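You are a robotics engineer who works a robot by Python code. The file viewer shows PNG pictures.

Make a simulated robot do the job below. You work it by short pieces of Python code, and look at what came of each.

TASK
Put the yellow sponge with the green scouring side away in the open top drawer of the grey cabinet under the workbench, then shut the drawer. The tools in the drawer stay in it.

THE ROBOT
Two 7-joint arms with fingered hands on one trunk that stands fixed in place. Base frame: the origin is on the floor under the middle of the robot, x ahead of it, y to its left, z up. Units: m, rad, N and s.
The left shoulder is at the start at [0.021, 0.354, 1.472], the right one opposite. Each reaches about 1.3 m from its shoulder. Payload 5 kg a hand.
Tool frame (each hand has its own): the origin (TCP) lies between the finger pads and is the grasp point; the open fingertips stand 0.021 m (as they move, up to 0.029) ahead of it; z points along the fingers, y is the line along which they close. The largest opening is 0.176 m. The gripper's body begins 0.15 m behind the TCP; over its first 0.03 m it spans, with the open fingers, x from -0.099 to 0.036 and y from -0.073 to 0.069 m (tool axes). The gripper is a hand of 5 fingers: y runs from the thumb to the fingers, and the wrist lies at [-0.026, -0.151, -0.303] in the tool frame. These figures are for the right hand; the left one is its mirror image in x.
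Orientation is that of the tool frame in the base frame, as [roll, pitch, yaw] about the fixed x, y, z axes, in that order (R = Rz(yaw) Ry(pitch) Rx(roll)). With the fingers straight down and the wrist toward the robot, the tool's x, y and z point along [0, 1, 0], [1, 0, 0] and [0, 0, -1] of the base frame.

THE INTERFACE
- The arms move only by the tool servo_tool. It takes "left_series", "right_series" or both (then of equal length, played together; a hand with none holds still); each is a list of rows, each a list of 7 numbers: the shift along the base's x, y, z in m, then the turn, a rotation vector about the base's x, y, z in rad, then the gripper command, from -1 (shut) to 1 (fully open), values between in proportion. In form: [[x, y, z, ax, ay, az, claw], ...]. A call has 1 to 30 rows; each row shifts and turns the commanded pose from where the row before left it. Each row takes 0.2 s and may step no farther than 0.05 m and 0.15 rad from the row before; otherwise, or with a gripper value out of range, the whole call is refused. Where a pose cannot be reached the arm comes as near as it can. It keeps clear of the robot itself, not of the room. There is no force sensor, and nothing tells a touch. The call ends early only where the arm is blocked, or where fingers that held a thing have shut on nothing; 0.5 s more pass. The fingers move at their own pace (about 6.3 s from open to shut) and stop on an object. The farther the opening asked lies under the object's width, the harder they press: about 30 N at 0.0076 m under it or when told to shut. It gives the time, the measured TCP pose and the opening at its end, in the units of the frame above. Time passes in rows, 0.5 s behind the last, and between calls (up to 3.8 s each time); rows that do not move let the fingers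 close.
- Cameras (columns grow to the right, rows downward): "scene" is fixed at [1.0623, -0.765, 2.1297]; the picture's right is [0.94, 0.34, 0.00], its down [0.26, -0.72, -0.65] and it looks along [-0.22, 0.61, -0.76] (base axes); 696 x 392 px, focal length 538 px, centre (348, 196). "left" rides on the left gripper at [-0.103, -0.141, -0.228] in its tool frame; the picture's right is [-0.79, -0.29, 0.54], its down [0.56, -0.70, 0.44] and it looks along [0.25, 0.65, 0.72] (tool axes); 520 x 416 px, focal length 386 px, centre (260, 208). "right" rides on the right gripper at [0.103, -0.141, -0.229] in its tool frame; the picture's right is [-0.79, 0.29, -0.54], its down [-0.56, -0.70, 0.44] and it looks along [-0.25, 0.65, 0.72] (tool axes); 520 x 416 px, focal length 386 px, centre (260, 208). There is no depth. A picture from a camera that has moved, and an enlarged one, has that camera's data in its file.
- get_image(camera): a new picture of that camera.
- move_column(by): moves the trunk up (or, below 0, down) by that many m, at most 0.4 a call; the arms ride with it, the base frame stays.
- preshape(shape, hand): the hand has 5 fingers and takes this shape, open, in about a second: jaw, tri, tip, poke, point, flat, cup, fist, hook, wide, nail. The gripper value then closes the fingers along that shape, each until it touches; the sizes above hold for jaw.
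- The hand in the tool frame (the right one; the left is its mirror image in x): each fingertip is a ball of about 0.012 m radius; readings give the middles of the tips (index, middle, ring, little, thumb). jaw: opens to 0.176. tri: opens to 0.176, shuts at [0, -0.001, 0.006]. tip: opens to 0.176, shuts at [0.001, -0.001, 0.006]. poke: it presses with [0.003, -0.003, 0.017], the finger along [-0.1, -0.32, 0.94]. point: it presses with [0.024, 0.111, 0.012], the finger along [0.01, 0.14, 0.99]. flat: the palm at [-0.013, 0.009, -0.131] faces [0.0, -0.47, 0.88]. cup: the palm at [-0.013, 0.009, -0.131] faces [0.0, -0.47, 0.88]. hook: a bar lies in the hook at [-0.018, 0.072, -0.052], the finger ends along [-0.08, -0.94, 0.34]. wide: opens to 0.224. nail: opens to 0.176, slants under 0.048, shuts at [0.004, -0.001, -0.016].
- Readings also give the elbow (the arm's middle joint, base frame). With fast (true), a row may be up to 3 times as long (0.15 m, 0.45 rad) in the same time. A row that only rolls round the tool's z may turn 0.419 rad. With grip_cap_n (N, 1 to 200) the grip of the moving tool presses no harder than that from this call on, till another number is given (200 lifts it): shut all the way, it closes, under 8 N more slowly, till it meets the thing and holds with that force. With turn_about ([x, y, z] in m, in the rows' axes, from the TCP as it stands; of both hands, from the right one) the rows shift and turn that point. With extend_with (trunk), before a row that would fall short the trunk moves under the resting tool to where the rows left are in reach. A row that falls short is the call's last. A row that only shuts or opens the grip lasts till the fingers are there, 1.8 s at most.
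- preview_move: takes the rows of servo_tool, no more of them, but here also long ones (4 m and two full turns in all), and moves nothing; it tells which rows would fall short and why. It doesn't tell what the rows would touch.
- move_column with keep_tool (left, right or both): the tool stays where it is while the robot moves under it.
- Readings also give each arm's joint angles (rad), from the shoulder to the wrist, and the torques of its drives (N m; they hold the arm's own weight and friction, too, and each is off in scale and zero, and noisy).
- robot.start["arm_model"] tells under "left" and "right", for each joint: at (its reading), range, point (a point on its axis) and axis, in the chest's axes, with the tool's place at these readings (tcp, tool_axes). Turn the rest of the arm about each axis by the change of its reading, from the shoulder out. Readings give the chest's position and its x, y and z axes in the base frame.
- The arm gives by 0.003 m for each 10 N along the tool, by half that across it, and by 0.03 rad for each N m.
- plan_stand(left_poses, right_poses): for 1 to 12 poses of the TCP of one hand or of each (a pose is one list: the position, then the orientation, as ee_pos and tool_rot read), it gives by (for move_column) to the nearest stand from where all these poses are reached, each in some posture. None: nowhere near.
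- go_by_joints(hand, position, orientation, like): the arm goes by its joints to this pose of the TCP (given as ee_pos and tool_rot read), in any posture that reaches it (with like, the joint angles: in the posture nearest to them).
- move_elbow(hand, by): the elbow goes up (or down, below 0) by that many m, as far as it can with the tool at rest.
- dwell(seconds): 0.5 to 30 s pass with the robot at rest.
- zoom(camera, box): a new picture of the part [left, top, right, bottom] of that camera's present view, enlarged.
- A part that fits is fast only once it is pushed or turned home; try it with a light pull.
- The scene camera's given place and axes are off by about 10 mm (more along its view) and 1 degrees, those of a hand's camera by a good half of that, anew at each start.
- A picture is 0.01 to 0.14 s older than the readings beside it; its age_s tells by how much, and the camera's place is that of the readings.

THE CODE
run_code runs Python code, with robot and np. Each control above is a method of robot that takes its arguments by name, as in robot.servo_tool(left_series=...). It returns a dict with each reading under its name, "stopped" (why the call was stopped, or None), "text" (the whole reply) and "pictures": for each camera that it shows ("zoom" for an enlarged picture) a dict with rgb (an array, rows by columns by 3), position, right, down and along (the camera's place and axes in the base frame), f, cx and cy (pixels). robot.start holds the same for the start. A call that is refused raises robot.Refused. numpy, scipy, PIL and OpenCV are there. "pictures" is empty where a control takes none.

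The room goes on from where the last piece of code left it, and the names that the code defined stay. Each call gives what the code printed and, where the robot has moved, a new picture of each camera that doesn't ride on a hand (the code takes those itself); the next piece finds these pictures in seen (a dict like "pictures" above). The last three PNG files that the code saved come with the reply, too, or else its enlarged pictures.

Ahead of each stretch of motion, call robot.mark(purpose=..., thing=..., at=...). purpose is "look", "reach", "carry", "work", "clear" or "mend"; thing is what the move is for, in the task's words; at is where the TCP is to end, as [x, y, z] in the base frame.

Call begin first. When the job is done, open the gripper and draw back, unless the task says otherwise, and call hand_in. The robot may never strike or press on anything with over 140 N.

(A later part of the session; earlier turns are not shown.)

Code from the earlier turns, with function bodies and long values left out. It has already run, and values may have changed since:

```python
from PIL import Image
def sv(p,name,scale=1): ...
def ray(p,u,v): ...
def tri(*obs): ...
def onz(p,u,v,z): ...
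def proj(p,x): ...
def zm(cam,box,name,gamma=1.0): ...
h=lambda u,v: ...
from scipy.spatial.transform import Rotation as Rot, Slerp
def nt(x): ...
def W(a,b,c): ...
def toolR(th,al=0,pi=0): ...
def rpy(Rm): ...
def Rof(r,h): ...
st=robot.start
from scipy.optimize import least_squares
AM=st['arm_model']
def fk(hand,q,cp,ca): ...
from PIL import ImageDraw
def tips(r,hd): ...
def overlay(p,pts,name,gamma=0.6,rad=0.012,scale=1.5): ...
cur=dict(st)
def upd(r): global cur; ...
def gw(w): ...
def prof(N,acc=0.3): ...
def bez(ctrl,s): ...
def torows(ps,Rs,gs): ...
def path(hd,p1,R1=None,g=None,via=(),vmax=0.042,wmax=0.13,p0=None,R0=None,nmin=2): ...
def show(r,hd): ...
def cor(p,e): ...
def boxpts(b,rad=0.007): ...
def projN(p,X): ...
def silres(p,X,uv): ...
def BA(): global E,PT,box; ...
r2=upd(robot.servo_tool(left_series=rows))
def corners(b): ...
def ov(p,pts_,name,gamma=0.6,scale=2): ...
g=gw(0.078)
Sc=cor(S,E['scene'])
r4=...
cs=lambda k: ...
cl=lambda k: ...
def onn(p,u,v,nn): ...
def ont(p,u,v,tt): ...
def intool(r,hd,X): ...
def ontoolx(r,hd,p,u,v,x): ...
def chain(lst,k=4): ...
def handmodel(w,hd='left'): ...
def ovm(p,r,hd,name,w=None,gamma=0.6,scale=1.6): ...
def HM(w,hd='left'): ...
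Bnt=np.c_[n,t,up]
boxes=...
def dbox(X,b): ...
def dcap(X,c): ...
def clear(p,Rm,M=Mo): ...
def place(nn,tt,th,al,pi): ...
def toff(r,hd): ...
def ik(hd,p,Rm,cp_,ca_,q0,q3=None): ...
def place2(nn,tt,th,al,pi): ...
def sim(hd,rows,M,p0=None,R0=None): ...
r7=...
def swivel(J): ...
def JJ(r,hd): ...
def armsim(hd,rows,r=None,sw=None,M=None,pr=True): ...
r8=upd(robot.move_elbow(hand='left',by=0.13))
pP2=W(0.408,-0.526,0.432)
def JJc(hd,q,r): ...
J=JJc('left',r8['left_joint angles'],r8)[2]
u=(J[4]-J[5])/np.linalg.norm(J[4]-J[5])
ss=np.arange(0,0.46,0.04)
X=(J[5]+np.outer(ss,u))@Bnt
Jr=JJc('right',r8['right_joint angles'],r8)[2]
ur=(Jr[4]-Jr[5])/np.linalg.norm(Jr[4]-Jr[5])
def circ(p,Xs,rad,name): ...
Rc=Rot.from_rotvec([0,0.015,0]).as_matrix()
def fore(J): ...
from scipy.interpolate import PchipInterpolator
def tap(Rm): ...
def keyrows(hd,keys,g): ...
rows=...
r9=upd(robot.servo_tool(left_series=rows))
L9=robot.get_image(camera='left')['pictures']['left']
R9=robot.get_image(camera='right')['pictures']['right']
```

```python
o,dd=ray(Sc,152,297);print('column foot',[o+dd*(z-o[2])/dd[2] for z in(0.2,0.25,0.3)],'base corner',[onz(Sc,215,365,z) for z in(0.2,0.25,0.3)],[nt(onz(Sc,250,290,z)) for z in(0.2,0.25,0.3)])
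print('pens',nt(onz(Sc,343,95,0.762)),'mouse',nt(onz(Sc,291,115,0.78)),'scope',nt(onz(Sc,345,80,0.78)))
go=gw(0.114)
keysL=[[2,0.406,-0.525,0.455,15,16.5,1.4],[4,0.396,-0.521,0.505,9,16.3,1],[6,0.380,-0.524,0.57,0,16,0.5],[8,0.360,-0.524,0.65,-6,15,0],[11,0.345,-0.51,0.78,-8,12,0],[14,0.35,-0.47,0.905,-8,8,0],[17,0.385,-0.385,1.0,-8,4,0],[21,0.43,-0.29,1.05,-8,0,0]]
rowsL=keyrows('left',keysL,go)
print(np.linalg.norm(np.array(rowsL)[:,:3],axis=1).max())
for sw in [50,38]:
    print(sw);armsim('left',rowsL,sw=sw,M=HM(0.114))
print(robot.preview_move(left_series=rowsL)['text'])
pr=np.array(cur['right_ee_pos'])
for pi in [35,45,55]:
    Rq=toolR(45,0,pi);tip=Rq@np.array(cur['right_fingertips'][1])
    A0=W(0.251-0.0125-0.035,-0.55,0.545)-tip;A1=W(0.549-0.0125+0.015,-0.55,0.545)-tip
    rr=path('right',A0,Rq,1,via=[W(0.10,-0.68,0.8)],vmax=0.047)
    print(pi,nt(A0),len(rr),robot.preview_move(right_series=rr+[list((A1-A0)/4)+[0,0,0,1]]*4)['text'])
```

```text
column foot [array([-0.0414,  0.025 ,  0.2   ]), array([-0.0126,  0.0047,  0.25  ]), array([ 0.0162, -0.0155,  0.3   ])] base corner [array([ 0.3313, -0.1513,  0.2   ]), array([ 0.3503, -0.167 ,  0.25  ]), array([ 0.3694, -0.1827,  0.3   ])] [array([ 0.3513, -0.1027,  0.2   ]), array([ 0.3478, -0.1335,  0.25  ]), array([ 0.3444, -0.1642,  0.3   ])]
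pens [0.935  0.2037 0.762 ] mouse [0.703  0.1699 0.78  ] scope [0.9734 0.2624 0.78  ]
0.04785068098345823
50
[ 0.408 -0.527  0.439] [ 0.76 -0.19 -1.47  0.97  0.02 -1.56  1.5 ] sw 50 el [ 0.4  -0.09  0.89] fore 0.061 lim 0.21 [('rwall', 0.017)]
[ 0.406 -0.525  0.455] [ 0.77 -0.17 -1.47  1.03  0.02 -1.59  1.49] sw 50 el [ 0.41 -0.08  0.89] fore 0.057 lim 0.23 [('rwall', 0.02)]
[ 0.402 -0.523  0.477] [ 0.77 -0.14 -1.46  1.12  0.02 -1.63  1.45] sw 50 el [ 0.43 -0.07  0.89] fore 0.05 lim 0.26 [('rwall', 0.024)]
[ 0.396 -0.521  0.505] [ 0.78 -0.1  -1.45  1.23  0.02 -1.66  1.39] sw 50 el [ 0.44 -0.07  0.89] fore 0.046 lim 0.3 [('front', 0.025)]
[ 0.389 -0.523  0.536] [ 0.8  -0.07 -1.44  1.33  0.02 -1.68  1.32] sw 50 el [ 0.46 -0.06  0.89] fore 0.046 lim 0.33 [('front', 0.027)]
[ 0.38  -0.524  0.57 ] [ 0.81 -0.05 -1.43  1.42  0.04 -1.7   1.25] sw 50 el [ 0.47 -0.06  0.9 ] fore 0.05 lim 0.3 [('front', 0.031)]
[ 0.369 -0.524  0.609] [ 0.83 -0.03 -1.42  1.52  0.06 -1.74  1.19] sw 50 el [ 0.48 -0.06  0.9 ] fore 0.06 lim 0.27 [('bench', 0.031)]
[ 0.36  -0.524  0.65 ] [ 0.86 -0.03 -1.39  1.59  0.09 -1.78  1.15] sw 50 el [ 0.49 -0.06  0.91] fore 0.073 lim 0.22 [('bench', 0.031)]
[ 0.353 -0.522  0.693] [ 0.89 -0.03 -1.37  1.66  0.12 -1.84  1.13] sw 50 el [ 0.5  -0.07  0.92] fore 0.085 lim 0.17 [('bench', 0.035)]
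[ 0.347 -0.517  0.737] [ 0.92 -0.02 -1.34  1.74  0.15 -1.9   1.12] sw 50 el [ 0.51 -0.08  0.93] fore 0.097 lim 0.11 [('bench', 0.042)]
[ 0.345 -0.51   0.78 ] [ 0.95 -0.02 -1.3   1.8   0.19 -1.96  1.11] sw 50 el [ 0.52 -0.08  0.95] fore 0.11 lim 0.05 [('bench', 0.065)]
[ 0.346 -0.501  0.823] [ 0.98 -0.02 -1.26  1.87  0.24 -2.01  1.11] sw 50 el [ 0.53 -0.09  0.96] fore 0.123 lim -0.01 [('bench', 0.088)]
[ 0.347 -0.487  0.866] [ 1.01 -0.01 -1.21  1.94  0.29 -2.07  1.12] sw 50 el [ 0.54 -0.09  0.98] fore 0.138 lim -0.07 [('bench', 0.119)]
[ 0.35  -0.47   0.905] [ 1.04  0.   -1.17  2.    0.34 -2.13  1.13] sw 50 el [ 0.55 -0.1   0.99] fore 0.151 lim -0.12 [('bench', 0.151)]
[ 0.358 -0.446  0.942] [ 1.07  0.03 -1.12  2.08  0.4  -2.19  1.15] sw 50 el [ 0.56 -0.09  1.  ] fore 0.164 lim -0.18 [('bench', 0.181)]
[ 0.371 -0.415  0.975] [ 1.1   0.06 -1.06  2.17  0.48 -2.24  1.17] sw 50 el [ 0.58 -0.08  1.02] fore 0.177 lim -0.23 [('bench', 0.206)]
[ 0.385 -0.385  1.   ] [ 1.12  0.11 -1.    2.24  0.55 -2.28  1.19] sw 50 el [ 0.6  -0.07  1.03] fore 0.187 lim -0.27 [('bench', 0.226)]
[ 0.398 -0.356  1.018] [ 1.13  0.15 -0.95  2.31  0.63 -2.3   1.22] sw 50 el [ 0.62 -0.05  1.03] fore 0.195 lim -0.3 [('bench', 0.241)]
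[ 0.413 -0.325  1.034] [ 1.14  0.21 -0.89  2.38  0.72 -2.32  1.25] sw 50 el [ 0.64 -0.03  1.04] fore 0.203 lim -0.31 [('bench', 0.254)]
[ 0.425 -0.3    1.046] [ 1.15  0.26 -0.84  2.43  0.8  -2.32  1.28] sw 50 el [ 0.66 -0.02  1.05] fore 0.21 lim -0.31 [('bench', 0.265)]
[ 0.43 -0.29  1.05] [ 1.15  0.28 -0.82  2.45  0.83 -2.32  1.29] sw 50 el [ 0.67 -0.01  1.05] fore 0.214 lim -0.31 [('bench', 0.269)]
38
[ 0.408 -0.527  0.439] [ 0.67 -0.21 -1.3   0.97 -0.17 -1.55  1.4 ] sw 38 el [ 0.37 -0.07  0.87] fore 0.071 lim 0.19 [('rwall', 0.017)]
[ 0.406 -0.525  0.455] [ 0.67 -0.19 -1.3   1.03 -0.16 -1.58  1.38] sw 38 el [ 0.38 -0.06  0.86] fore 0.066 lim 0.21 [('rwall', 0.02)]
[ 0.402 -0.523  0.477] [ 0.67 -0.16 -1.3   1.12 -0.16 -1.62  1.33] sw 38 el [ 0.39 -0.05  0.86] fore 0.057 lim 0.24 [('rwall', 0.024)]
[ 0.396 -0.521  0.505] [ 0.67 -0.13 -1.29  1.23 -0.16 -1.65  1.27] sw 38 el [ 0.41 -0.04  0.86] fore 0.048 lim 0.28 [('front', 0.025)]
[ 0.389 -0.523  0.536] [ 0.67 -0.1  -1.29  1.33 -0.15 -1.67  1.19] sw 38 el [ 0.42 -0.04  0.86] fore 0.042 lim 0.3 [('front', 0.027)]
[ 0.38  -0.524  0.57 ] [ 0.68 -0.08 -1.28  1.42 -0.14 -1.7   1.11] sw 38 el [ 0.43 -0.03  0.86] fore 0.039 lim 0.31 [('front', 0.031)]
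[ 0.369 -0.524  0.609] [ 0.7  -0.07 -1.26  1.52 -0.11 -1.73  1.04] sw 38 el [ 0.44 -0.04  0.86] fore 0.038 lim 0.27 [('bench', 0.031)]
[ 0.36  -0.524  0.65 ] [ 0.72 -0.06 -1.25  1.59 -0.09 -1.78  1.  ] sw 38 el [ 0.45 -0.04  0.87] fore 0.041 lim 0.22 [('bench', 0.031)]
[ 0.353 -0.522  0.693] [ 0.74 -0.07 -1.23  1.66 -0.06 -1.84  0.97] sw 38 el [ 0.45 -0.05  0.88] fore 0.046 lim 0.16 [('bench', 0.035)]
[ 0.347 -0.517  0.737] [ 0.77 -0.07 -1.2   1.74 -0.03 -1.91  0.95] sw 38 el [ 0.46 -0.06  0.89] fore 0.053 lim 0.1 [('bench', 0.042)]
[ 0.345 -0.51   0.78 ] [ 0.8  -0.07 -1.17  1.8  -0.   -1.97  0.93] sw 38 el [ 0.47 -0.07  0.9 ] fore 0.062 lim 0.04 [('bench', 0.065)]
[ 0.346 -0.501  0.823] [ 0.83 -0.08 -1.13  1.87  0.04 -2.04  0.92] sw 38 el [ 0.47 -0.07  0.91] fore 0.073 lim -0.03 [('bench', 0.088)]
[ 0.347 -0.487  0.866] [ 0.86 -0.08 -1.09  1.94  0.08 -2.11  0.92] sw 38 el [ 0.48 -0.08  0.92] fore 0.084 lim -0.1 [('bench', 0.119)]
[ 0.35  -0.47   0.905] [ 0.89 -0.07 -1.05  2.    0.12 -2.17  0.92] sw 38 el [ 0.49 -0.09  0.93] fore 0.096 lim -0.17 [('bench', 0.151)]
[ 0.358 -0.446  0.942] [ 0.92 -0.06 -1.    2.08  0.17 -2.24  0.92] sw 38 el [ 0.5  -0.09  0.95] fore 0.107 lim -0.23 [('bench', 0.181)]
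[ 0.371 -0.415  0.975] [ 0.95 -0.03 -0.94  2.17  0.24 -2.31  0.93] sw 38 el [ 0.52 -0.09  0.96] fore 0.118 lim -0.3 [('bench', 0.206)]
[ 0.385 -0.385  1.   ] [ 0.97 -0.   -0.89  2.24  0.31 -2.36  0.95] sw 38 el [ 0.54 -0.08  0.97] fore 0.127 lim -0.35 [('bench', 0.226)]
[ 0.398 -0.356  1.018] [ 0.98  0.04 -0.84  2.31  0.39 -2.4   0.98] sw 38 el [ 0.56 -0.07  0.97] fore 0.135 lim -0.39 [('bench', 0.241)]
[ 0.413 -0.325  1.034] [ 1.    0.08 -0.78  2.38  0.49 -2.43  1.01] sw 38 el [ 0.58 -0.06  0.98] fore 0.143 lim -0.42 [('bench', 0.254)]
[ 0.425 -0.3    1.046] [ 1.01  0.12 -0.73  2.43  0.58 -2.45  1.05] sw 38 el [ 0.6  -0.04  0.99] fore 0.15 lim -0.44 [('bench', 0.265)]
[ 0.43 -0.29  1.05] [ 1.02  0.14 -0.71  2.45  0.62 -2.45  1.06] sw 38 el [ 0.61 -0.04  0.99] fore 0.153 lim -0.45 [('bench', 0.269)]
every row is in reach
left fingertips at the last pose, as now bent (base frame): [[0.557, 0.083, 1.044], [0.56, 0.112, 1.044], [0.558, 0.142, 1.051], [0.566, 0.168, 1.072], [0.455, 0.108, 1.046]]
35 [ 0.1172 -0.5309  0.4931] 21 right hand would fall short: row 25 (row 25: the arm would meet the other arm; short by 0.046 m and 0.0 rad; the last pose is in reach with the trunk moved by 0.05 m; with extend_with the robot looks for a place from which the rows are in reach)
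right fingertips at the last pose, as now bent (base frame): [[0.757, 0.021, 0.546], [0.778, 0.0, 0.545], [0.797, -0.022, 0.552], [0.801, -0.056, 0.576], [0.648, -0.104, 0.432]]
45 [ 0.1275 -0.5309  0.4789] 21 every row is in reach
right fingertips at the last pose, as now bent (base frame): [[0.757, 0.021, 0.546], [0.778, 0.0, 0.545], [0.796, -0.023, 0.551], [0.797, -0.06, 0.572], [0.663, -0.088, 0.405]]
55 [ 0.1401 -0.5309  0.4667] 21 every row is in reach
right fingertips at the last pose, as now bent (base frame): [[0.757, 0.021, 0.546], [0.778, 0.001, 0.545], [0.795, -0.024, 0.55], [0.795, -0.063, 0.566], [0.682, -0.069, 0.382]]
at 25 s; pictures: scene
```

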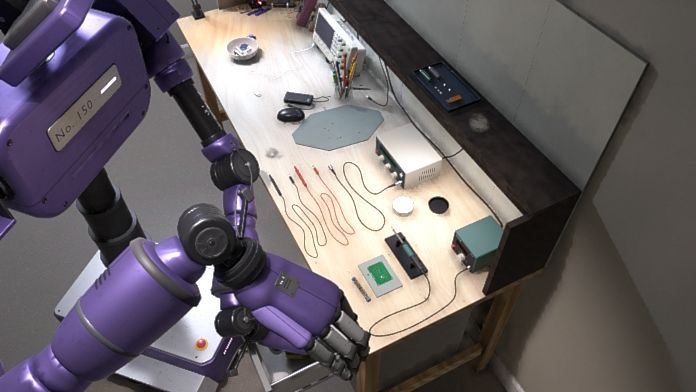

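```python
keysL=[[2,0.406,-0.525,0.452,15.5,16.5,1.4],[4,0.397,-0.521,0.50,10,16.3,1],[6,0.380,-0.524,0.57,0,16,0.5],[8,0.360,-0.524,0.65,-7,15,2],[11,0.347,-0.515,0.785,-13,11,11],[13,0.36,-0.505,0.865,-16,7,18],[15,0.375,-0.50,0.90,-17,5,22]]
rowsL=keyrows('left',keysL,go)
print(np.linalg.norm(np.array(rowsL)[:,:3],axis=1).max())
for sw in [50,36]:
    print(sw);armsim('left',rowsL,sw=sw,M=HM(0.114))
Rq=toolR(45,0,48);tip=Rq@np.array(cur['right_fingertips'][1])
A0=W(0.251-0.0125-0.035,-0.535,0.55)-tip
rowsR=path('right',A0,Rq,1,via=[W(0.07,-0.70,0.78)],vmax=0.047)
armsim('right',rowsR,sw=-60,M=HM(0.176,'right'))
k0=8
RR_=[[0,0,0,0,0,0,1]]*k0+rowsR;LL_=rowsL+[[0,0,0,0,0,0,go]]*(len(RR_)-len(rowsL))
def poses(hd,rows):
    p=np.array(cur[hd+'_ee_pos']);Rm=Rof(cur,hd);o=[]
    for r_ in rows:p=p+r_[:3];Rm=Rot.from_rotvec(r_[3:6]).as_matrix()@Rm;o.append((p,Rm))
    return o
ML,MR=HM(0.114),HM(0.176,'right')
print([round(float((np.linalg.norm((ML[:,:3]@a_[1].T+a_[0])[:,None]-(MR[:,:3]@b_[1].T+b_[0])[None],axis=2)-ML[:,3][:,None]-MR[:,3][None]).min()),2) for a_,b_ in zip(poses('left',LL_),poses('right',RR_))])
print(len(RR_),robot.preview_move(left_series=LL_,right_series=RR_)['text'])
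robot.mark(purpose='clear',thing='yellow sponge',at=[float(v) for v in W(0.375,-0.50,0.90)])
r10=upd(robot.servo_tool(left_series=[[0,0,0,0,0,0,go]]));show(r10,'left')
zm('scene',[250,325,350,392],'s10',0.5)
```

```text
0.22 [('rwall', 0.02)]
[ 0.402 -0.523  0.472] [ 0.77 -0.15 -1.46  1.1   0.02 -1.62  1.46] sw 50 el [ 0.42 -0.08  0.89] fore 0.052 lim 0.26 [('ifront', 0.023)]
[ 0.397 -0.521  0.5  ] [ 0.78 -0.11 -1.46  1.21  0.02 -1.66  1.41] sw 50 el [ 0.44 -0.07  0.89] fore 0.047 lim 0.29 [('front', 0.025)]
[ 0.389 -0.523  0.533] [ 0.8  -0.08 -1.45  1.32  0.03 -1.68  1.33] sw 50 el [ 0.46 -0.06  0.89] fore 0.046 lim 0.32 [('front', 0.027)]
[ 0.38  -0.524  0.57 ] [ 0.81 -0.05 -1.43  1.42  0.04 -1.7   1.25] sw 50 el [ 0.47 -0.06  0.9 ] fore 0.05 lim 0.3 [('front', 0.031)]
[ 0.369 -0.524  0.609] [ 0.83 -0.03 -1.42  1.52  0.04 -1.73  1.19] sw 50 el [ 0.48 -0.06  0.9 ] fore 0.058 lim 0.27 [('bench', 0.032)]
[ 0.36  -0.524  0.65 ] [ 0.85 -0.02 -1.41  1.62  0.05 -1.77  1.15] sw 50 el [ 0.49 -0.06  0.91] fore 0.068 lim 0.24 [('bench', 0.033)]
[ 0.354 -0.523  0.694] [ 0.87  0.   -1.39  1.72  0.04 -1.8   1.11] sw 50 el [ 0.51 -0.05  0.91] fore 0.076 lim 0.21 [('bench', 0.037)]
[ 0.349 -0.519  0.741] [ 0.88  0.03 -1.37  1.83  0.02 -1.82  1.09] sw 50 el [ 0.52 -0.05  0.92] fore 0.081 lim 0.18 [('bench', 0.049)]
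[ 0.347 -0.515  0.785] [ 0.89  0.05 -1.35  1.93 -0.   -1.83  1.06] sw 50 el [ 0.53 -0.04  0.92] fore 0.085 lim 0.17 [('bench', 0.076)]
[ 0.352 -0.51   0.829] [ 0.9   0.09 -1.32  2.03 -0.02 -1.83  1.04] sw 50 el [ 0.55 -0.03  0.93] fore 0.09 lim 0.18 [('bench', 0.105)]
[ 0.36  -0.505  0.865] [ 0.91  0.13 -1.29  2.11 -0.03 -1.81  1.02] sw 50 el [ 0.56 -0.02  0.93] fore 0.093 lim 0.2 [('bench', 0.133)]
[ 0.369 -0.502  0.889] [ 0.91  0.16 -1.27  2.16 -0.04 -1.79  1.01] sw 50 el [ 0.57 -0.01  0.93] fore 0.094 lim 0.22 [('bench', 0.153)]
[ 0.375 -0.5    0.9  ] [ 0.91  0.17 -1.25  2.19 -0.05 -1.77  1.  ] sw 50 el [ 0.58 -0.    0.93] fore 0.095 lim 0.24 [('bench', 0.163)]
36
[ 0.408 -0.527  0.438] [ 0.65 -0.22 -1.27  0.96 -0.2  -1.55  1.39] sw 36 el [ 0.37 -0.07  0.86] fore 0.075 lim 0.19 [('rwall', 0.017)]
[ 0.406 -0.525  0.452] [ 0.65 -0.2  -1.27  1.02 -0.19 -1.58  1.37] sw 36 el [ 0.38 -0.06  0.86] fore 0.071 lim 0.2 [('rwall', 0.02)]
[ 0.402 -0.523  0.472] [ 0.65 -0.17 -1.27  1.1  -0.19 -1.61  1.33] sw 36 el [ 0.39 -0.05  0.86] fore 0.062 lim 0.23 [('ifront', 0.023)]
[ 0.397 -0.521  0.5  ] [ 0.65 -0.14 -1.27  1.21 -0.19 -1.64  1.26] sw 36 el [ 0.4  -0.04  0.85] fore 0.053 lim 0.26 [('front', 0.025)]
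[ 0.389 -0.523  0.533] [ 0.65 -0.11 -1.26  1.32 -0.18 -1.67  1.18] sw 36 el [ 0.41 -0.04  0.85] fore 0.046 lim 0.29 [('front', 0.027)]
[ 0.38  -0.524  0.57 ] [ 0.66 -0.09 -1.25  1.42 -0.16 -1.69  1.09] sw 36 el [ 0.42 -0.03  0.85] fore 0.039 lim 0.31 [('front', 0.031)]
[ 0.369 -0.524  0.609] [ 0.67 -0.07 -1.25  1.52 -0.16 -1.72  1.02] sw 36 el [ 0.43 -0.03  0.86] fore 0.035 lim 0.28 [('bench', 0.032)]
[ 0.36  -0.524  0.65 ] [ 0.68 -0.06 -1.24  1.62 -0.15 -1.76  0.96] sw 36 el [ 0.44 -0.03  0.86] fore 0.034 lim 0.25 [('bench', 0.033)]
[ 0.354 -0.523  0.694] [ 0.69 -0.04 -1.23  1.72 -0.15 -1.79  0.92] sw 36 el [ 0.45 -0.03  0.86] fore 0.033 lim 0.22 [('bench', 0.037)]
[ 0.349 -0.519  0.741] [ 0.7  -0.02 -1.22  1.83 -0.17 -1.81  0.88] sw 36 el [ 0.46 -0.02  0.86] fore 0.031 lim 0.2 [('bench', 0.049)]
[ 0.347 -0.515  0.785] [ 0.71 -0.   -1.2   1.93 -0.19 -1.81  0.85] sw 36 el [ 0.47 -0.02  0.86] fore 0.03 lim 0.19 [('bench', 0.076)]
[ 0.352 -0.51   0.829] [ 0.71  0.02 -1.17  2.03 -0.19 -1.81  0.82] sw 36 el [ 0.48 -0.01  0.87] fore 0.029 lim 0.2 [('bench', 0.105)]
[ 0.36  -0.505  0.865] [ 0.71  0.05 -1.14  2.11 -0.19 -1.78  0.79] sw 36 el [ 0.49 -0.    0.87] fore 0.03 lim 0.22 [('bench', 0.133)]
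[ 0.369 -0.502  0.889] [ 0.71  0.08 -1.12  2.16 -0.19 -1.76  0.78] sw 36 el [0.5  0.01 0.87] fore 0.03 lim 0.25 [('bench', 0.153)]
[ 0.375 -0.5    0.9  ] [ 0.71  0.09 -1.1   2.19 -0.19 -1.74  0.78] sw 36 el [0.51 0.01 0.87] fore 0.03 lim 0.26 [('bench', 0.163)]
[ 0.362 -0.805  1.108] [ 1.37  0.7  -0.85  1.83 -2.2   1.74 -2.33] sw -60 el [-0.16 -0.76  1.17] fore 0.614 lim 0.27 [('bench', 0.344)]
[ 0.351 -0.801  1.095] [ 1.32  0.73 -0.83  1.88 -2.2   1.71 -2.32] sw -60 el [-0.18 -0.76  1.16] fore 0.611 lim 0.29 [('bench', 0.334)]
[ 0.334 -0.794  1.076] [ 1.25  0.78 -0.8   1.96 -2.22  1.67 -2.33] sw -60 el [-0.21 -0.76  1.14] fore 0.607 lim 0.34 [('bench', 0.319)]
[ 0.313 -0.785  1.049] [ 1.14  0.84 -0.74  2.05 -2.24  1.61 -2.34] sw -60 el [-0.25 -0.75  1.11] fore 0.603 lim 0.4 [('bench', 0.301)]
[ 0.288 -0.774  1.017] [ 0.99  0.91 -0.66  2.15 -2.27  1.52 -2.36] sw -60 el [-0.3  -0.74  1.08] fore 0.594 lim 0.36 [('bench', 0.282)]
[ 0.263 -0.761  0.982] [ 0.79  0.96 -0.54  2.24 -2.31  1.42 -2.4 ] sw -60 el [-0.35 -0.71  1.05] fore 0.585 lim 0.28 [('bench', 0.264)]
[ 0.238 -0.747  0.945] [ 0.56  0.99 -0.39  2.31 -2.36  1.29 -2.45] sw -60 el [-0.4  -0.68  1.02] fore 0.579 lim 0.2 [('bench', 0.251)]
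[ 0.216 -0.732  0.908] [ 0.3   0.99 -0.24  2.36 -2.41  1.16 -2.53] sw -60 el [-0.45 -0.64  0.99] fore 0.576 lim 0.16 [('bench', 0.242)]
[ 0.195 -0.716  0.869] [ 0.06  0.96 -0.1   2.38 -2.45  1.01 -2.63] sw -60 el [-0.49 -0.59  0.97] fore 0.576 lim 0.13 [('bench', 0.239)]
[ 0.176 -0.7    0.83 ] [-0.15  0.91  0.    2.38 -2.46  0.86 -2.76] sw -60 el [-0.53 -0.53  0.95] fore 0.579 lim 0.13 [('front', 0.235)]
[ 0.16  -0.682  0.791] [-0.31  0.84  0.06  2.36 -2.42  0.7  -2.94] sw -60 el [-0.55 -0.48  0.93] fore 0.585 lim 0.07 [('front', 0.214)]
[ 0.147 -0.663  0.751] [-0.42  0.76  0.09  2.31 -2.31  0.57 -3.18] sw -60 el [-0.57 -0.42  0.92] fore 0.592 lim -0.18 [('front', 0.187)]
[ 0.136 -0.643  0.71 ] [-0.49  0.68  0.09  2.25 -2.09  0.46 -3.52] sw -60 el [-0.57 -0.38  0.91] fore 0.6 lim -0.52 [('front', 0.152)]
[ 0.128 -0.623  0.669] [-0.53  0.62  0.08  2.16 -1.76  0.41 -3.96] sw -60 el [-0.57 -0.34  0.9 ] fore 0.61 lim -0.96 [('front', 0.12)]
[ 0.123 -0.601  0.629] [-0.55  0.56  0.06  2.07 -1.41  0.43 -4.41] sw -60 el [-0.56 -0.31  0.89] fore 0.62 lim -1.41 [('front', 0.088)]
[ 0.121 -0.58   0.589] [-0.54  0.51  0.03  1.96 -1.14  0.49 -4.77] sw -60 el [-0.55 -0.29  0.88] fore 0.629 lim -1.76 [('front', 0.061)]
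[ 0.122 -0.559  0.553] [-0.52  0.47 -0.    1.85 -0.97  0.57 -5.02] sw -60 el [-0.54 -0.28  0.86] fore 0.636 lim -2.02 [('front', 0.043)]
[ 0.124 -0.541  0.522] [-0.49  0.45 -0.04  1.75 -0.86  0.65 -5.19] sw -60 el [-0.53 -0.28  0.85] fore 0.641 lim -2.19 [('front', 0.038)]
[ 0.128 -0.528  0.499] [-0.47  0.43 -0.07  1.67 -0.79  0.71 -5.3 ] sw -60 el [-0.51 -0.28  0.85] fore 0.646 lim -2.3 [('front', 0.037)]
[ 0.13  -0.519  0.485] [-0.45  0.43 -0.09  1.62 -0.75  0.74 -5.37] sw -60 el [-0.51 -0.28  0.84] fore 0.648 lim -2.36 [('front', 0.036)]
[ 0.131 -0.516  0.48 ] [-0.44  0.42 -0.1   1.6  -0.74  0.76 -5.39] sw -60 el [-0.5  -0.28  0.84] fore 0.649 lim -2.39 [('front', 0.035)]
[0.37, 0.36, 0.35, 0.33, 0.32, 0.3, 0.29, 0.28, 0.27, 0.23, 0.19, 0.17, 0.18, 0.19, 0.17, 0.15, 0.15, 0.17, 0.2, 0.21, 0.23, 0.25, 0.26, 0.27, 0.28, 0.29, 0.3, 0.31, 0.31]
29 every row is in reach
left fingertips at the last pose, as now bent (base frame): [[0.662, -0.112, 0.912], [0.669, -0.084, 0.914], [0.67, -0.055, 0.921], [0.673, -0.029, 0.944], [0.573, -0.071, 0.876]]
right fingertips at the last pose, as now bent (base frame): [[0.5, -0.214, 0.551], [0.522, -0.235, 0.551], [0.539, -0.259, 0.556], [0.54, -0.296, 0.575], [0.412, -0.318, 0.403]]
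stopped None clock 25.7
left ee_pos [0.6607, -0.0822, 0.4315]
left tool_rot [3.115, -0.287, 1.847]
left width 0.1153
left fingertips [[-0.0094, 0.0686, 0.0083], [0.0189, 0.0699, 0.0076], [0.0485, 0.0691, -0.0001], [0.0749, 0.0743, -0.0217], [0.0004, -0.0708, 0.0048]]
left joint angles [0.763, -0.197, -1.494, 0.948, 0.014, -1.539, 1.531]
left joint torques [41.94, -44.46, 6.99, 15.75, -4.21, -1.94, 0.48]
left elbow [0.3495, 0.2208, 0.8857]
nt [ 0.4091 -0.5253  0.4315] chest [0.034, -0.0001, 1.2555] [0.997, 0.0, -0.0777] [-0.414, 0.387]
s10 (392, 696, 3) {'position': array([ 1.0623, -0.765 ,  2.1297]), 'right': array([0.9421, 0.3354, 0.    ]), 'down': array([ 0.2561, -0.7193, -0.6458]), 'along': array([-0.2166,  0.6084, -0.7635]), 'f': 3150.7, 'cx': 628.8, 'cy': -754.7, 'age_s': 0.056}
at 26 s; pictures: scene, s10.png
```

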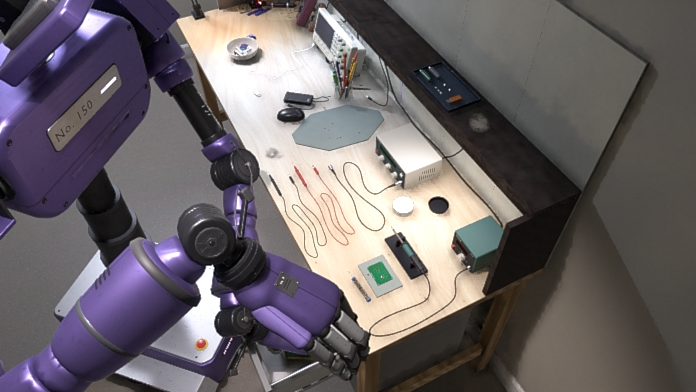

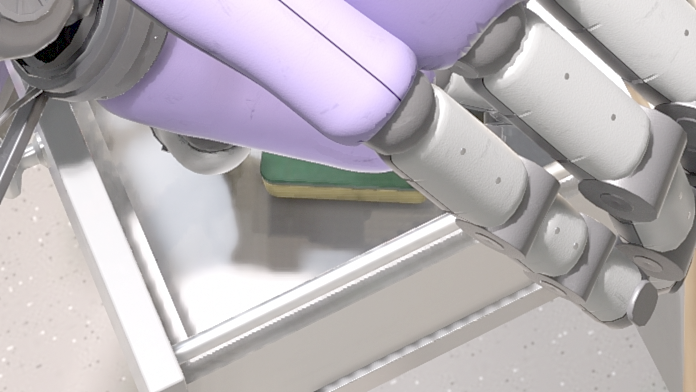

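```python
rgR=np.array(AM['right']['range'])
cpn=np.array(cur['chest position']);can=cur['chest axes'];offR=toff(cur,'right')[0]*0.7
def iksw(p,Rm,q0,sw):
    def f(q):
        pp,RR,J=fk('right',q,cpn,can)
        return np.r_[(pp+offR-p)*10,Rot.from_matrix(RR@Rm.T).as_rotvec()*3,(q-q0)*0.02,(swivel(J)-sw)*0.02]
    so=least_squares(f,q0,method='lm',xtol=1e-4,ftol=1e-4);return so.x,np.abs(so.fun[:6]).max()
def pushpose(Rm,nface,tc,zc):
    X=(MR[:,:3]@Rm.T)@Bnt;i=np.argmax(X[:,0]+MR[:,3])
    return W(nface-MR[i,3]-X[i,0],tc-X[i,1],zc-X[i,2]),i
import time;t00=time.time()
for th,al,pi in [(45,0,0),(45,0,15),(25,0,0),(25,-15,15),(0,0,0),(0,-20,10),(0,-35,20),(0,-35,35),(-20,-35,20),(-20,-45,35),(-45,-45,20),(-45,-50,35),(20,-30,30)]:
    Rm=toolR(th,al,pi);B0,i=pushpose(Rm,0.215,-0.58,0.54);B1,_=pushpose(Rm,0.555,-0.58,0.54)
    out=[]
    for sw in [-50,-72]:
        q=np.array(cur['right_joint angles']);Q=[];er=0
        rv=Rot.from_matrix(Rm@Rof(cur,'right').T).as_rotvec()
        for s_ in np.linspace(0,1,7)[1:]:
            q,e=iksw(bez([pr,W(0.07,-0.70,0.78),B0],s_),Rot.from_rotvec(rv*s_).as_matrix()@Rof(cur,'right'),q,sw);Q.append(q);er=max(er,e)
        for s_ in [.33,.66,1]:
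            q,e=iksw(B0+(B1-B0)*s_,Rm,q,sw);Q.append(q);er=max(er,e)
        Q=np.array(Q);out.append((sw,'lim',round(float(np.minimum(Q-rgR[:,0],rgR[:,1]-Q).min()),2),'q6',round(float(Q[:,5].min()),2),np.round(Q[5,3:],1).tolist(),np.round(Q[-1,3:],1).tolist(),round(float(er),2)))
    print((th,al,pi),'contact',i,np.round(MR[i,:3],3),out)
    if time.time()-t00>50:break
```

```text
(45, 0, 0) contact 21 [-0.019  0.109 -0.021] [(-50, 'lim', -0.55, 'q6', 0.92, [2.1, -2.4, 1.0, -3.6], [1.6, -2.5, 0.9, -3.1], 0.0), (-72, 'lim', -0.22, 'q6', 0.74, [2.1, -2.4, 0.7, -3.2], [1.6, -2.5, 0.7, -2.8], 0.0)]
(45, 0, 15) contact 21 [-0.019  0.109 -0.021] [(-50, 'lim', -1.03, 'q6', 0.54, [2.0, -2.0, 0.7, -4.0], [1.6, -2.5, 0.5, -3.2], 0.0), (-72, 'lim', -0.74, 'q6', 0.37, [2.0, -2.1, 0.4, -3.7], [1.6, -2.8, 0.4, -2.6], 0.0)]
(25, 0, 0) contact 21 [-0.019  0.109 -0.021] [(-50, 'lim', -0.08, 'q6', 0.93, [2.2, -2.9, 0.9, -2.9], [1.7, -2.9, 1.0, -2.5], 0.0), (-72, 'lim', -0.15, 'q6', 0.86, [2.2, -3.0, 0.9, -2.4], [1.7, -2.8, 1.0, -2.1], 0.0)]
(25, -15, 15) contact 12 [0.01  0.1   0.007] [(-50, 'lim', -0.63, 'q6', 0.63, [2.2, -3.4, 0.6, -2.7], [1.7, -3.4, 1.0, -2.3], 0.0), (-72, 'lim', -0.79, 'q6', 0.76, [2.2, -3.7, 0.8, -2.2], [1.7, -3.3, 1.0, -2.0], 0.0)]
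(0, 0, 0) contact 12 [0.01  0.1   0.007] [(-50, 'lim', -0.4, 'q6', 1.26, [2.3, -3.3, 1.3, -2.1], [1.7, -3.1, 1.4, -1.9], 0.0), (-72, 'lim', -0.37, 'q6', 1.3, [2.3, -3.2, 1.3, -1.7], [1.7, -2.9, 1.3, -1.6], 0.0)]
(0, -20, 10) contact 8 [ 0.012  0.09  -0.021] [(-50, 'lim', -0.78, 'q6', 1.47, [2.1, -3.6, 1.5, -1.9], [1.5, -3.4, 1.5, -2.0], 0.0), (-72, 'lim', -0.6, 'q6', 1.53, [2.1, -3.5, 1.7, -1.6], [1.5, -3.1, 1.5, -1.7], 0.0)]
(0, -35, 20) contact 17 [-0.018  0.104 -0.069] [(-50, 'lim', -1.04, 'q6', 1.46, [1.8, -3.9, 1.6, -1.9], [1.2, -3.7, 1.5, -2.0], 0.0), (-72, 'lim', -0.79, 'q6', 1.54, [1.8, -3.7, 1.8, -1.6], [1.2, -3.4, 1.5, -1.8], 0.0)]
(0, -35, 35) contact 12 [0.01  0.1   0.007] [(-50, 'lim', -1.33, 'q6', 1.3, [1.9, -4.2, 1.6, -1.8], [1.4, -3.9, 1.4, -1.9], 0.0), (-72, 'lim', -1.08, 'q6', 1.48, [1.9, -3.9, 1.9, -1.6], [1.4, -3.7, 1.6, -1.7], 0.0)]
(-20, -35, 20) contact 69 [ 0.016  0.045 -0.138] [(-50, 'lim', -0.89, 'q6', 1.54, [1.7, -3.8, 1.7, -1.8], [0.9, -3.6, 1.5, -1.8], 0.0), (-72, 'lim', -0.59, 'q6', 1.58, [1.7, -3.4, 1.9, -1.5], [0.9, -3.2, 1.6, -1.7], 0.0)]
(-20, -45, 35) contact 69 [ 0.016  0.045 -0.138] [(-50, 'lim', -1.21, 'q6', 1.49, [1.6, -4.1, 1.7, -1.9], [0.8, -3.9, 1.5, -1.9], 0.0), (-72, 'lim', -0.91, 'q6', 1.57, [1.6, -3.8, 1.9, -1.7], [0.8, -3.5, 1.6, -1.7], 0.0)]
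(-45, -45, 20) contact 107 [ 0.116 -0.157 -0.246] [(-50, 'lim', -0.86, 'q6', 1.67, [1.6, -3.7, 1.8, -2.1], [0.6, -3.5, 1.7, -1.9], 0.0), (-72, 'lim', -0.52, 'q6', 1.69, [1.6, -3.4, 1.9, -1.8], [0.6, -3.1, 1.7, -1.8], 0.0)]
(-45, -50, 35) contact 107 [ 0.116 -0.157 -0.246] [(-50, 'lim', -1.09, 'q6', 1.62, [1.6, -4.0, 1.7, -2.2], [0.6, -3.7, 1.6, -2.0], 0.0), (-72, 'lim', -0.78, 'q6', 1.67, [1.6, -3.6, 1.9, -2.0], [0.6, -3.4, 1.7, -1.9], 0.0)]
(20, -30, 30) contact 12 [0.01  0.1   0.007] [(-50, 'lim', -1.54, 'q6', 0.59, [2.0, -4.4, 0.6, -2.0], [1.6, -3.9, 1.0, -2.1], 0.0), (-72, 'lim', -1.47, 'q6', 0.87, [2.0, -4.3, 0.9, -1.9], [1.6, -3.8, 1.2, -1.8], 0.0)]
at 26 s; pictures: none, as the robot has not moved
```

```python
def evalpush(th,al,pi,tc,sws=(-60,-75,-90),zc=0.54):
    Rm=toolR(th,al,pi);B0,i=pushpose(Rm,0.225,tc,zc);B1,_=pushpose(Rm,0.552,tc,zc);out=[]
    for sw in sws:
        q=np.array(cur['right_joint angles']);Q=[];er=0
        rv=Rot.from_matrix(Rm@Rof(cur,'right').T).as_rotvec()
        for s_ in np.linspace(0,1,5)[1:]:
            q,e=iksw(bez([pr,W(0.12,-0.68,0.78),B0],s_),Rot.from_rotvec(rv*s_).as_matrix()@Rof(cur,'right'),q,sw);Q.append(q);er=max(er,e)
        for s_ in [.5,1]:
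            q,e=iksw(B0+(B1-B0)*s_,Rm,q,sw);Q.append(q);er=max(er,e)
        Q=np.array(Q);out.append((sw,round(float(np.minimum(Q-rgR[:,0],rgR[:,1]-Q).min()),2),np.round(Q[3,3:],1).tolist()))
    X=(MR[:,:3]@Rm.T+B1)@Bnt
    print((th,al,pi,tc),'c',i,'apron',round(float((dbox(X,boxes['apron'])-MR[:,3]).min()),3),out)
for th in [20,30,40]:
    for al in [0,10,20]:
        for pi in [0,15]:
            evalpush(th,al,pi,-0.58)
```

```text
(20, 0, 0, -0.58) c 12 apron -0.009 [(-60, -0.09, [2.2, -3.0, 1.0, -2.5]), (-75, -0.16, [2.2, -3.0, 0.9, -2.2]), (-90, -0.24, [2.2, -3.1, 0.9, -1.9])]
(20, 0, 15, -0.58) c 12 apron 0.017 [(-60, -0.51, [2.1, -3.3, 0.6, -2.5]), (-75, -0.64, [2.1, -3.5, 0.6, -2.1]), (-90, -0.79, [2.1, -3.7, 0.7, -1.7])]
(20, 10, 0, -0.58) c 12 apron 0.0 [(-60, 0.12, [2.2, -2.7, 0.9, -2.7]), (-75, 0.08, [2.2, -2.8, 0.8, -2.4]), (-90, -0.04, [2.2, -2.9, 0.7, -2.1])]
(20, 10, 15, -0.58) c 12 apron 0.025 [(-60, -0.35, [2.1, -2.8, 0.5, -2.8]), (-75, -0.51, [2.1, -3.2, 0.4, -2.2]), (-90, -0.69, [2.1, -3.5, 0.5, -1.7])]
(20, 20, 0, -0.58) c 12 apron 0.009 [(-60, 0.05, [2.1, -2.3, 0.8, -3.0]), (-75, 0.23, [2.1, -2.4, 0.6, -2.7]), (-90, 0.15, [2.1, -2.6, 0.5, -2.4])]
(20, 20, 15, -0.58) c 12 apron 0.033 [(-60, -0.19, [2.0, -2.3, 0.4, -3.1]), (-75, -0.41, [2.0, -2.7, 0.3, -2.6]), (-90, -0.67, [2.0, -3.4, 0.3, -1.8])]
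(30, 0, 0, -0.58) c 21 apron 0.007 [(-60, 0.01, [2.2, -2.8, 0.9, -2.8]), (-75, -0.05, [2.2, -2.9, 0.8, -2.5]), (-90, -0.18, [2.2, -3.0, 0.8, -2.2])]
(30, 0, 15, -0.58) c 12 apron 0.016 [(-60, -0.22, [2.1, -2.7, 0.5, -3.1]), (-75, -0.4, [2.1, -3.0, 0.4, -2.6]), (-90, -0.56, [2.1, -3.4, 0.5, -2.1])]
(30, 10, 0, -0.58) c 21 apron 0.011 [(-60, -0.02, [2.1, -2.5, 0.8, -3.0]), (-75, 0.21, [2.1, -2.6, 0.7, -2.7]), (-90, 0.1, [2.1, -2.7, 0.6, -2.4])]
(30, 10, 15, -0.58) c 12 apron 0.023 [(-60, -0.39, [2.0, -2.3, 0.5, -3.4]), (-75, -0.17, [2.0, -2.5, 0.4, -3.0]), (-90, -0.48, [2.0, -3.0, 0.3, -2.3])]
(30, 20, 0, -0.58) c 21 apron 0.014 [(-60, -0.21, [2.0, -2.2, 0.8, -3.2]), (-75, -0.02, [2.0, -2.2, 0.6, -3.0]), (-90, 0.25, [2.0, -2.3, 0.5, -2.8])]
(30, 20, 15, -0.58) c 12 apron 0.032 [(-60, -0.58, [1.9, -1.9, 0.6, -3.6]), (-75, -0.4, [1.9, -2.0, 0.4, -3.4]), (-90, -0.35, [1.9, -2.2, 0.2, -3.0])]
(40, 0, 0, -0.58) c 21 apron 0.01 [(-60, -0.21, [2.1, -2.5, 0.9, -3.2]), (-75, 0.07, [2.1, -2.6, 0.7, -2.9]), (-90, 0.09, [2.1, -2.8, 0.6, -2.6])]
(40, 0, 15, -0.58) c 21 apron 0.037 [(-60, -0.66, [2.0, -2.3, 0.5, -3.7]), (-75, -0.25, [2.0, -2.5, 0.3, -3.3]), (-90, -0.51, [2.0, -3.1, 0.3, -2.5])]
(40, 10, 0, -0.58) c 21 apron 0.012 [(-60, -0.35, [2.0, -2.2, 0.9, -3.4]), (-75, -0.15, [2.0, -2.3, 0.7, -3.2]), (-90, 0.11, [2.0, -2.3, 0.5, -2.9])]
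(40, 10, 15, -0.58) c 21 apron 0.038 [(-60, -0.77, [1.9, -2.0, 0.6, -3.8]), (-75, -0.58, [1.9, -2.0, 0.4, -3.6]), (-90, -0.26, [1.9, -2.3, 0.2, -3.2])]
(40, 20, 0, -0.58) c 21 apron 0.016 [(-60, -0.47, [1.9, -2.0, 0.9, -3.5]), (-75, -0.36, [1.9, -1.9, 0.7, -3.4]), (-90, -0.24, [1.9, -1.9, 0.5, -3.2])]
(40, 20, 15, -0.58) c 21 apron 0.041 [(-60, -0.83, [1.9, -1.8, 0.7, -3.8]), (-75, -0.78, [1.9, -1.7, 0.5, -3.8]), (-90, -0.77, [1.9, -1.5, 0.3, -3.8])]
at 26 s; pictures: none, as the robot has not moved
```

```python
for c_ in [(28,12,0),(25,14,0),(26,14,-4),(30,12,-4)]: evalpush(*c_,-0.58,zc=0.485)
Rq=toolR(26,14,-3);B0,i=pushpose(Rq,0.222,-0.575,0.485);B1,_=pushpose(Rq,0.551,-0.575,0.485);print(i,nt(B0),nt(B1))
rowsL=keyrows('left',keysL,go)
rowsR=path('right',B0,Rq,1,via=[W(0.10,-0.64,0.80)],vmax=0.047)
armsim('right',rowsR,sw=-72,M=MR)
k0=8
RR_=[[0,0,0,0,0,0,1]]*k0+rowsR;LL_=rowsL+[[0,0,0,0,0,0,go]]*(len(RR_)-len(rowsL))
print([round(float((np.linalg.norm((ML[:,:3]@a_[1].T+a_[0])[:,None]-(MR[:,:3]@b_[1].T+b_[0])[None],axis=2)-ML[:,3][:,None]-MR[:,3][None]).min()),2) for a_,b_ in zip(poses('left',LL_),poses('right',RR_))])
print(len(RR_),np.linalg.norm(np.array(LL_)[:,:3],axis=1).max(),robot.preview_move(left_series=LL_,right_series=RR_)['text'])
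aL=poses('left',LL_)[-1]
print('during push',[round(float((np.linalg.norm((ML[:,:3]@aL[1].T+aL[0])[:,None]-(MR[:,:3]@Rq.T+B0+(B1-B0)*s_)[None],axis=2)-ML[:,3][:,None]-MR[:,3][None]).min()),2) for s_ in np.linspace(0,1,6)])
```

```text
(28, 12, 0, -0.58) c 21 apron 0.04 [(-60, -0.05, [2.0, -2.5, 0.7, -3.0]), (-75, 0.17, [2.0, -2.6, 0.6, -2.7]), (-90, 0.02, [2.0, -2.8, 0.5, -2.4])]
(25, 14, 0, -0.58) c 21 apron 0.04 [(-60, 0.02, [2.0, -2.5, 0.7, -3.0]), (-75, 0.13, [2.0, -2.6, 0.6, -2.7]), (-90, -0.02, [2.0, -2.8, 0.5, -2.3])]
(26, 14, -4, -0.58) c 21 apron 0.032 [(-60, 0.02, [2.0, -2.4, 0.8, -3.0]), (-75, 0.25, [2.0, -2.5, 0.7, -2.7]), (-90, 0.19, [2.0, -2.7, 0.6, -2.4])]
(30, 12, -4, -0.58) c 21 apron 0.033 [(-60, -0.07, [2.0, -2.4, 0.8, -3.1]), (-75, 0.18, [2.0, -2.5, 0.7, -2.8]), (-90, 0.25, [2.0, -2.6, 0.6, -2.5])]
21 [ 0.1092 -0.5183  0.4748] [ 0.4382 -0.5183  0.4748]
[ 0.362 -0.804  1.108] [ 1.55  0.79 -1.11  1.82 -2.07  1.6  -2.23] sw -72 el [-0.19 -0.77  1.24] fore 0.631 lim 0.41 [('bench', 0.343)]
[ 0.352 -0.798  1.096] [ 1.52  0.81 -1.1   1.86 -2.07  1.59 -2.23] sw -72 el [-0.21 -0.77  1.23] fore 0.627 lim 0.42 [('bench', 0.331)]
[ 0.337 -0.788  1.077] [ 1.48  0.85 -1.09  1.92 -2.07  1.57 -2.22] sw -72 el [-0.23 -0.77  1.22] fore 0.619 lim 0.43 [('bench', 0.313)]
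[ 0.317 -0.774  1.051] [ 1.42  0.89 -1.06  1.99 -2.07  1.55 -2.21] sw -72 el [-0.25 -0.77  1.2 ] fore 0.606 lim 0.46 [('bench', 0.291)]
[ 0.294 -0.758  1.02 ] [ 1.34  0.94 -1.03  2.06 -2.08  1.52 -2.21] sw -72 el [-0.28 -0.77  1.18] fore 0.593 lim 0.45 [('bench', 0.268)]
[ 0.27  -0.741  0.986] [ 1.23  0.99 -0.98  2.13 -2.1   1.48 -2.22] sw -72 el [-0.31 -0.76  1.16] fore 0.579 lim 0.38 [('bench', 0.246)]
[ 0.247 -0.723  0.95 ] [ 1.11  1.04 -0.92  2.2  -2.13  1.43 -2.23] sw -72 el [-0.34 -0.75  1.14] fore 0.566 lim 0.32 [('bench', 0.23)]
[ 0.225 -0.705  0.913] [ 0.96  1.07 -0.85  2.25 -2.17  1.39 -2.25] sw -72 el [-0.37 -0.73  1.11] fore 0.555 lim 0.26 [('bench', 0.22)]
[ 0.205 -0.688  0.875] [ 0.8   1.1  -0.77  2.29 -2.21  1.33 -2.28] sw -72 el [-0.4  -0.71  1.09] fore 0.544 lim 0.22 [('bench', 0.216)]
[ 0.186 -0.67   0.837] [ 0.63  1.11 -0.69  2.32 -2.26  1.28 -2.31] sw -72 el [-0.43 -0.69  1.07] fore 0.534 lim 0.19 [('bench', 0.218)]
[ 0.169 -0.652  0.798] [ 0.47  1.11 -0.61  2.34 -2.31  1.22 -2.35] sw -72 el [-0.45 -0.67  1.05] fore 0.526 lim 0.17 [('front', 0.182)]
[ 0.154 -0.634  0.758] [ 0.31  1.1  -0.55  2.34 -2.36  1.16 -2.4 ] sw -72 el [-0.47 -0.65  1.03] fore 0.518 lim 0.17 [('front', 0.14)]
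[ 0.141 -0.616  0.717] [ 0.18  1.08 -0.51  2.33 -2.41  1.09 -2.45] sw -72 el [-0.49 -0.62  1.01] fore 0.511 lim 0.18 [('front', 0.1)]
[ 0.13  -0.598  0.676] [ 0.08  1.05 -0.49  2.3  -2.45  1.02 -2.51] sw -72 el [-0.5  -0.6   0.99] fore 0.505 lim 0.21 [('front', 0.064)]
[ 0.121 -0.581  0.634] [ 0.    1.02 -0.49  2.26 -2.48  0.95 -2.56] sw -72 el [-0.51 -0.58  0.98] fore 0.5 lim 0.25 [('front', 0.033)]
[ 0.115 -0.564  0.593] [-0.05  0.99 -0.51  2.21 -2.51  0.88 -2.62] sw -72 el [-0.51 -0.56  0.96] fore 0.496 lim 0.3 [('front', 0.027)]
[ 0.111 -0.549  0.554] [-0.07  0.96 -0.54  2.15 -2.52  0.82 -2.67] sw -72 el [-0.51 -0.55  0.95] fore 0.493 lim 0.33 [('front', 0.03)]
[ 0.109 -0.536  0.521] [-0.08  0.93 -0.58  2.1  -2.53  0.76 -2.71] sw -72 el [-0.51 -0.54  0.94] fore 0.49 lim 0.29 [('front', 0.031)]
[ 0.109 -0.526  0.496] [-0.08  0.91 -0.61  2.05 -2.52  0.72 -2.74] sw -72 el [-0.51 -0.53  0.93] fore 0.489 lim 0.26 [('front', 0.03)]
[ 0.109 -0.52   0.48 ] [-0.07  0.9  -0.63  2.02 -2.52  0.69 -2.76] sw -72 el [-0.5  -0.53  0.93] fore 0.488 lim 0.24 [('front', 0.029)]
[ 0.109 -0.518  0.475] [-0.07  0.89 -0.64  2.01 -2.52  0.68 -2.77] sw -72 el [-0.5  -0.53  0.92] fore 0.488 lim 0.23 [('front', 0.029)]
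[0.37, 0.36, 0.35, 0.33, 0.32, 0.3, 0.29, 0.28, 0.27, 0.23, 0.19, 0.17, 0.17, 0.18, 0.18, 0.17, 0.14, 0.12, 0.11, 0.11, 0.13, 0.15, 0.18, 0.21, 0.24, 0.26, 0.29, 0.3, 0.3]
29 0.046637115969853746 every row is in reach
left fingertips at the last pose, as now bent (base frame): [[0.681, -0.12, 0.918], [0.69, -0.092, 0.922], [0.695, -0.065, 0.931], [0.698, -0.04, 0.955], [0.559, -0.068, 0.87]]
right fingertips at the last pose, as now bent (base frame): [[0.527, -0.234, 0.467], [0.54, -0.26, 0.459], [0.554, -0.286, 0.459], [0.568, -0.317, 0.484], [0.353, -0.334, 0.476]]
during push [0.3, 0.27, 0.22, 0.16, 0.11, 0.09]
at 26 s; pictures: scene
```

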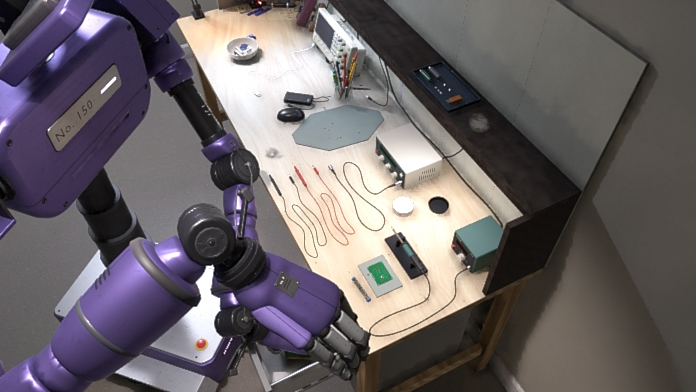

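```python
robot.mark(purpose='clear',thing='yellow sponge',at=[float(v) for v in W(0.375,-0.50,0.90)])
r11=upd(robot.servo_tool(left_series=rowsL));show(r11,'left');print(swivel(JJ(r11,'left')),fore(JJ(r11,'left')),nt(r11['left_elbow']),tap(Rof(r11,'left')))
L11=robot.get_image(camera='left')['pictures']['left']
ov(cor(L11,E['left']),[W(0.251,-0.677,0.594),W(0.407,-0.502,0.403),W(0.496,-0.499,0.403)],'l11.png',0.8)
zm('scene',[200,260,400,392],'s11',0.7)
```

```text
stopped None clock 29.2
left ee_pos [0.6196, -0.0871, 0.9022]
left tool_rot [2.759, -0.079, 1.275]
left width 0.1154
left fingertips [[-0.0094, 0.0686, 0.0083], [0.0186, 0.0695, 0.0066], [0.0485, 0.0691, -0.0001], [0.0749, 0.0743, -0.0217], [0.0004, -0.0708, 0.0048]]
left joint angles [1.072, 0.215, -1.403, 2.197, 0.049, -1.773, 1.201]
left joint torques [41.38, -18.68, 17.67, 12.8, -5.38, 3.11, 0.32]
left elbow [0.456, 0.4236, 0.9968]
nt [ 0.3765 -0.4997  0.9022] chest [0.034, 0.0, 1.2559] [0.997, -0.0001, -0.0776] [-0.414, 0.387]
61.589720825900685 0.15853467276334582 [ 0.622  -0.0229  0.9968] [-16.9479   4.5264  21.9209]
s11 (392, 696, 3) {'position': array([ 1.0623, -0.765 ,  2.1297]), 'right': array([0.9421, 0.3354, 0.    ]), 'down': array([ 0.2561, -0.7193, -0.6458]), 'along': array([-0.2166,  0.6084, -0.7635]), 'f': 1599.2, 'cx': 490.5, 'cy': -190.1, 'age_s': 0.05}
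at 29 s; pictures: scene, l11.png, s11.png
```

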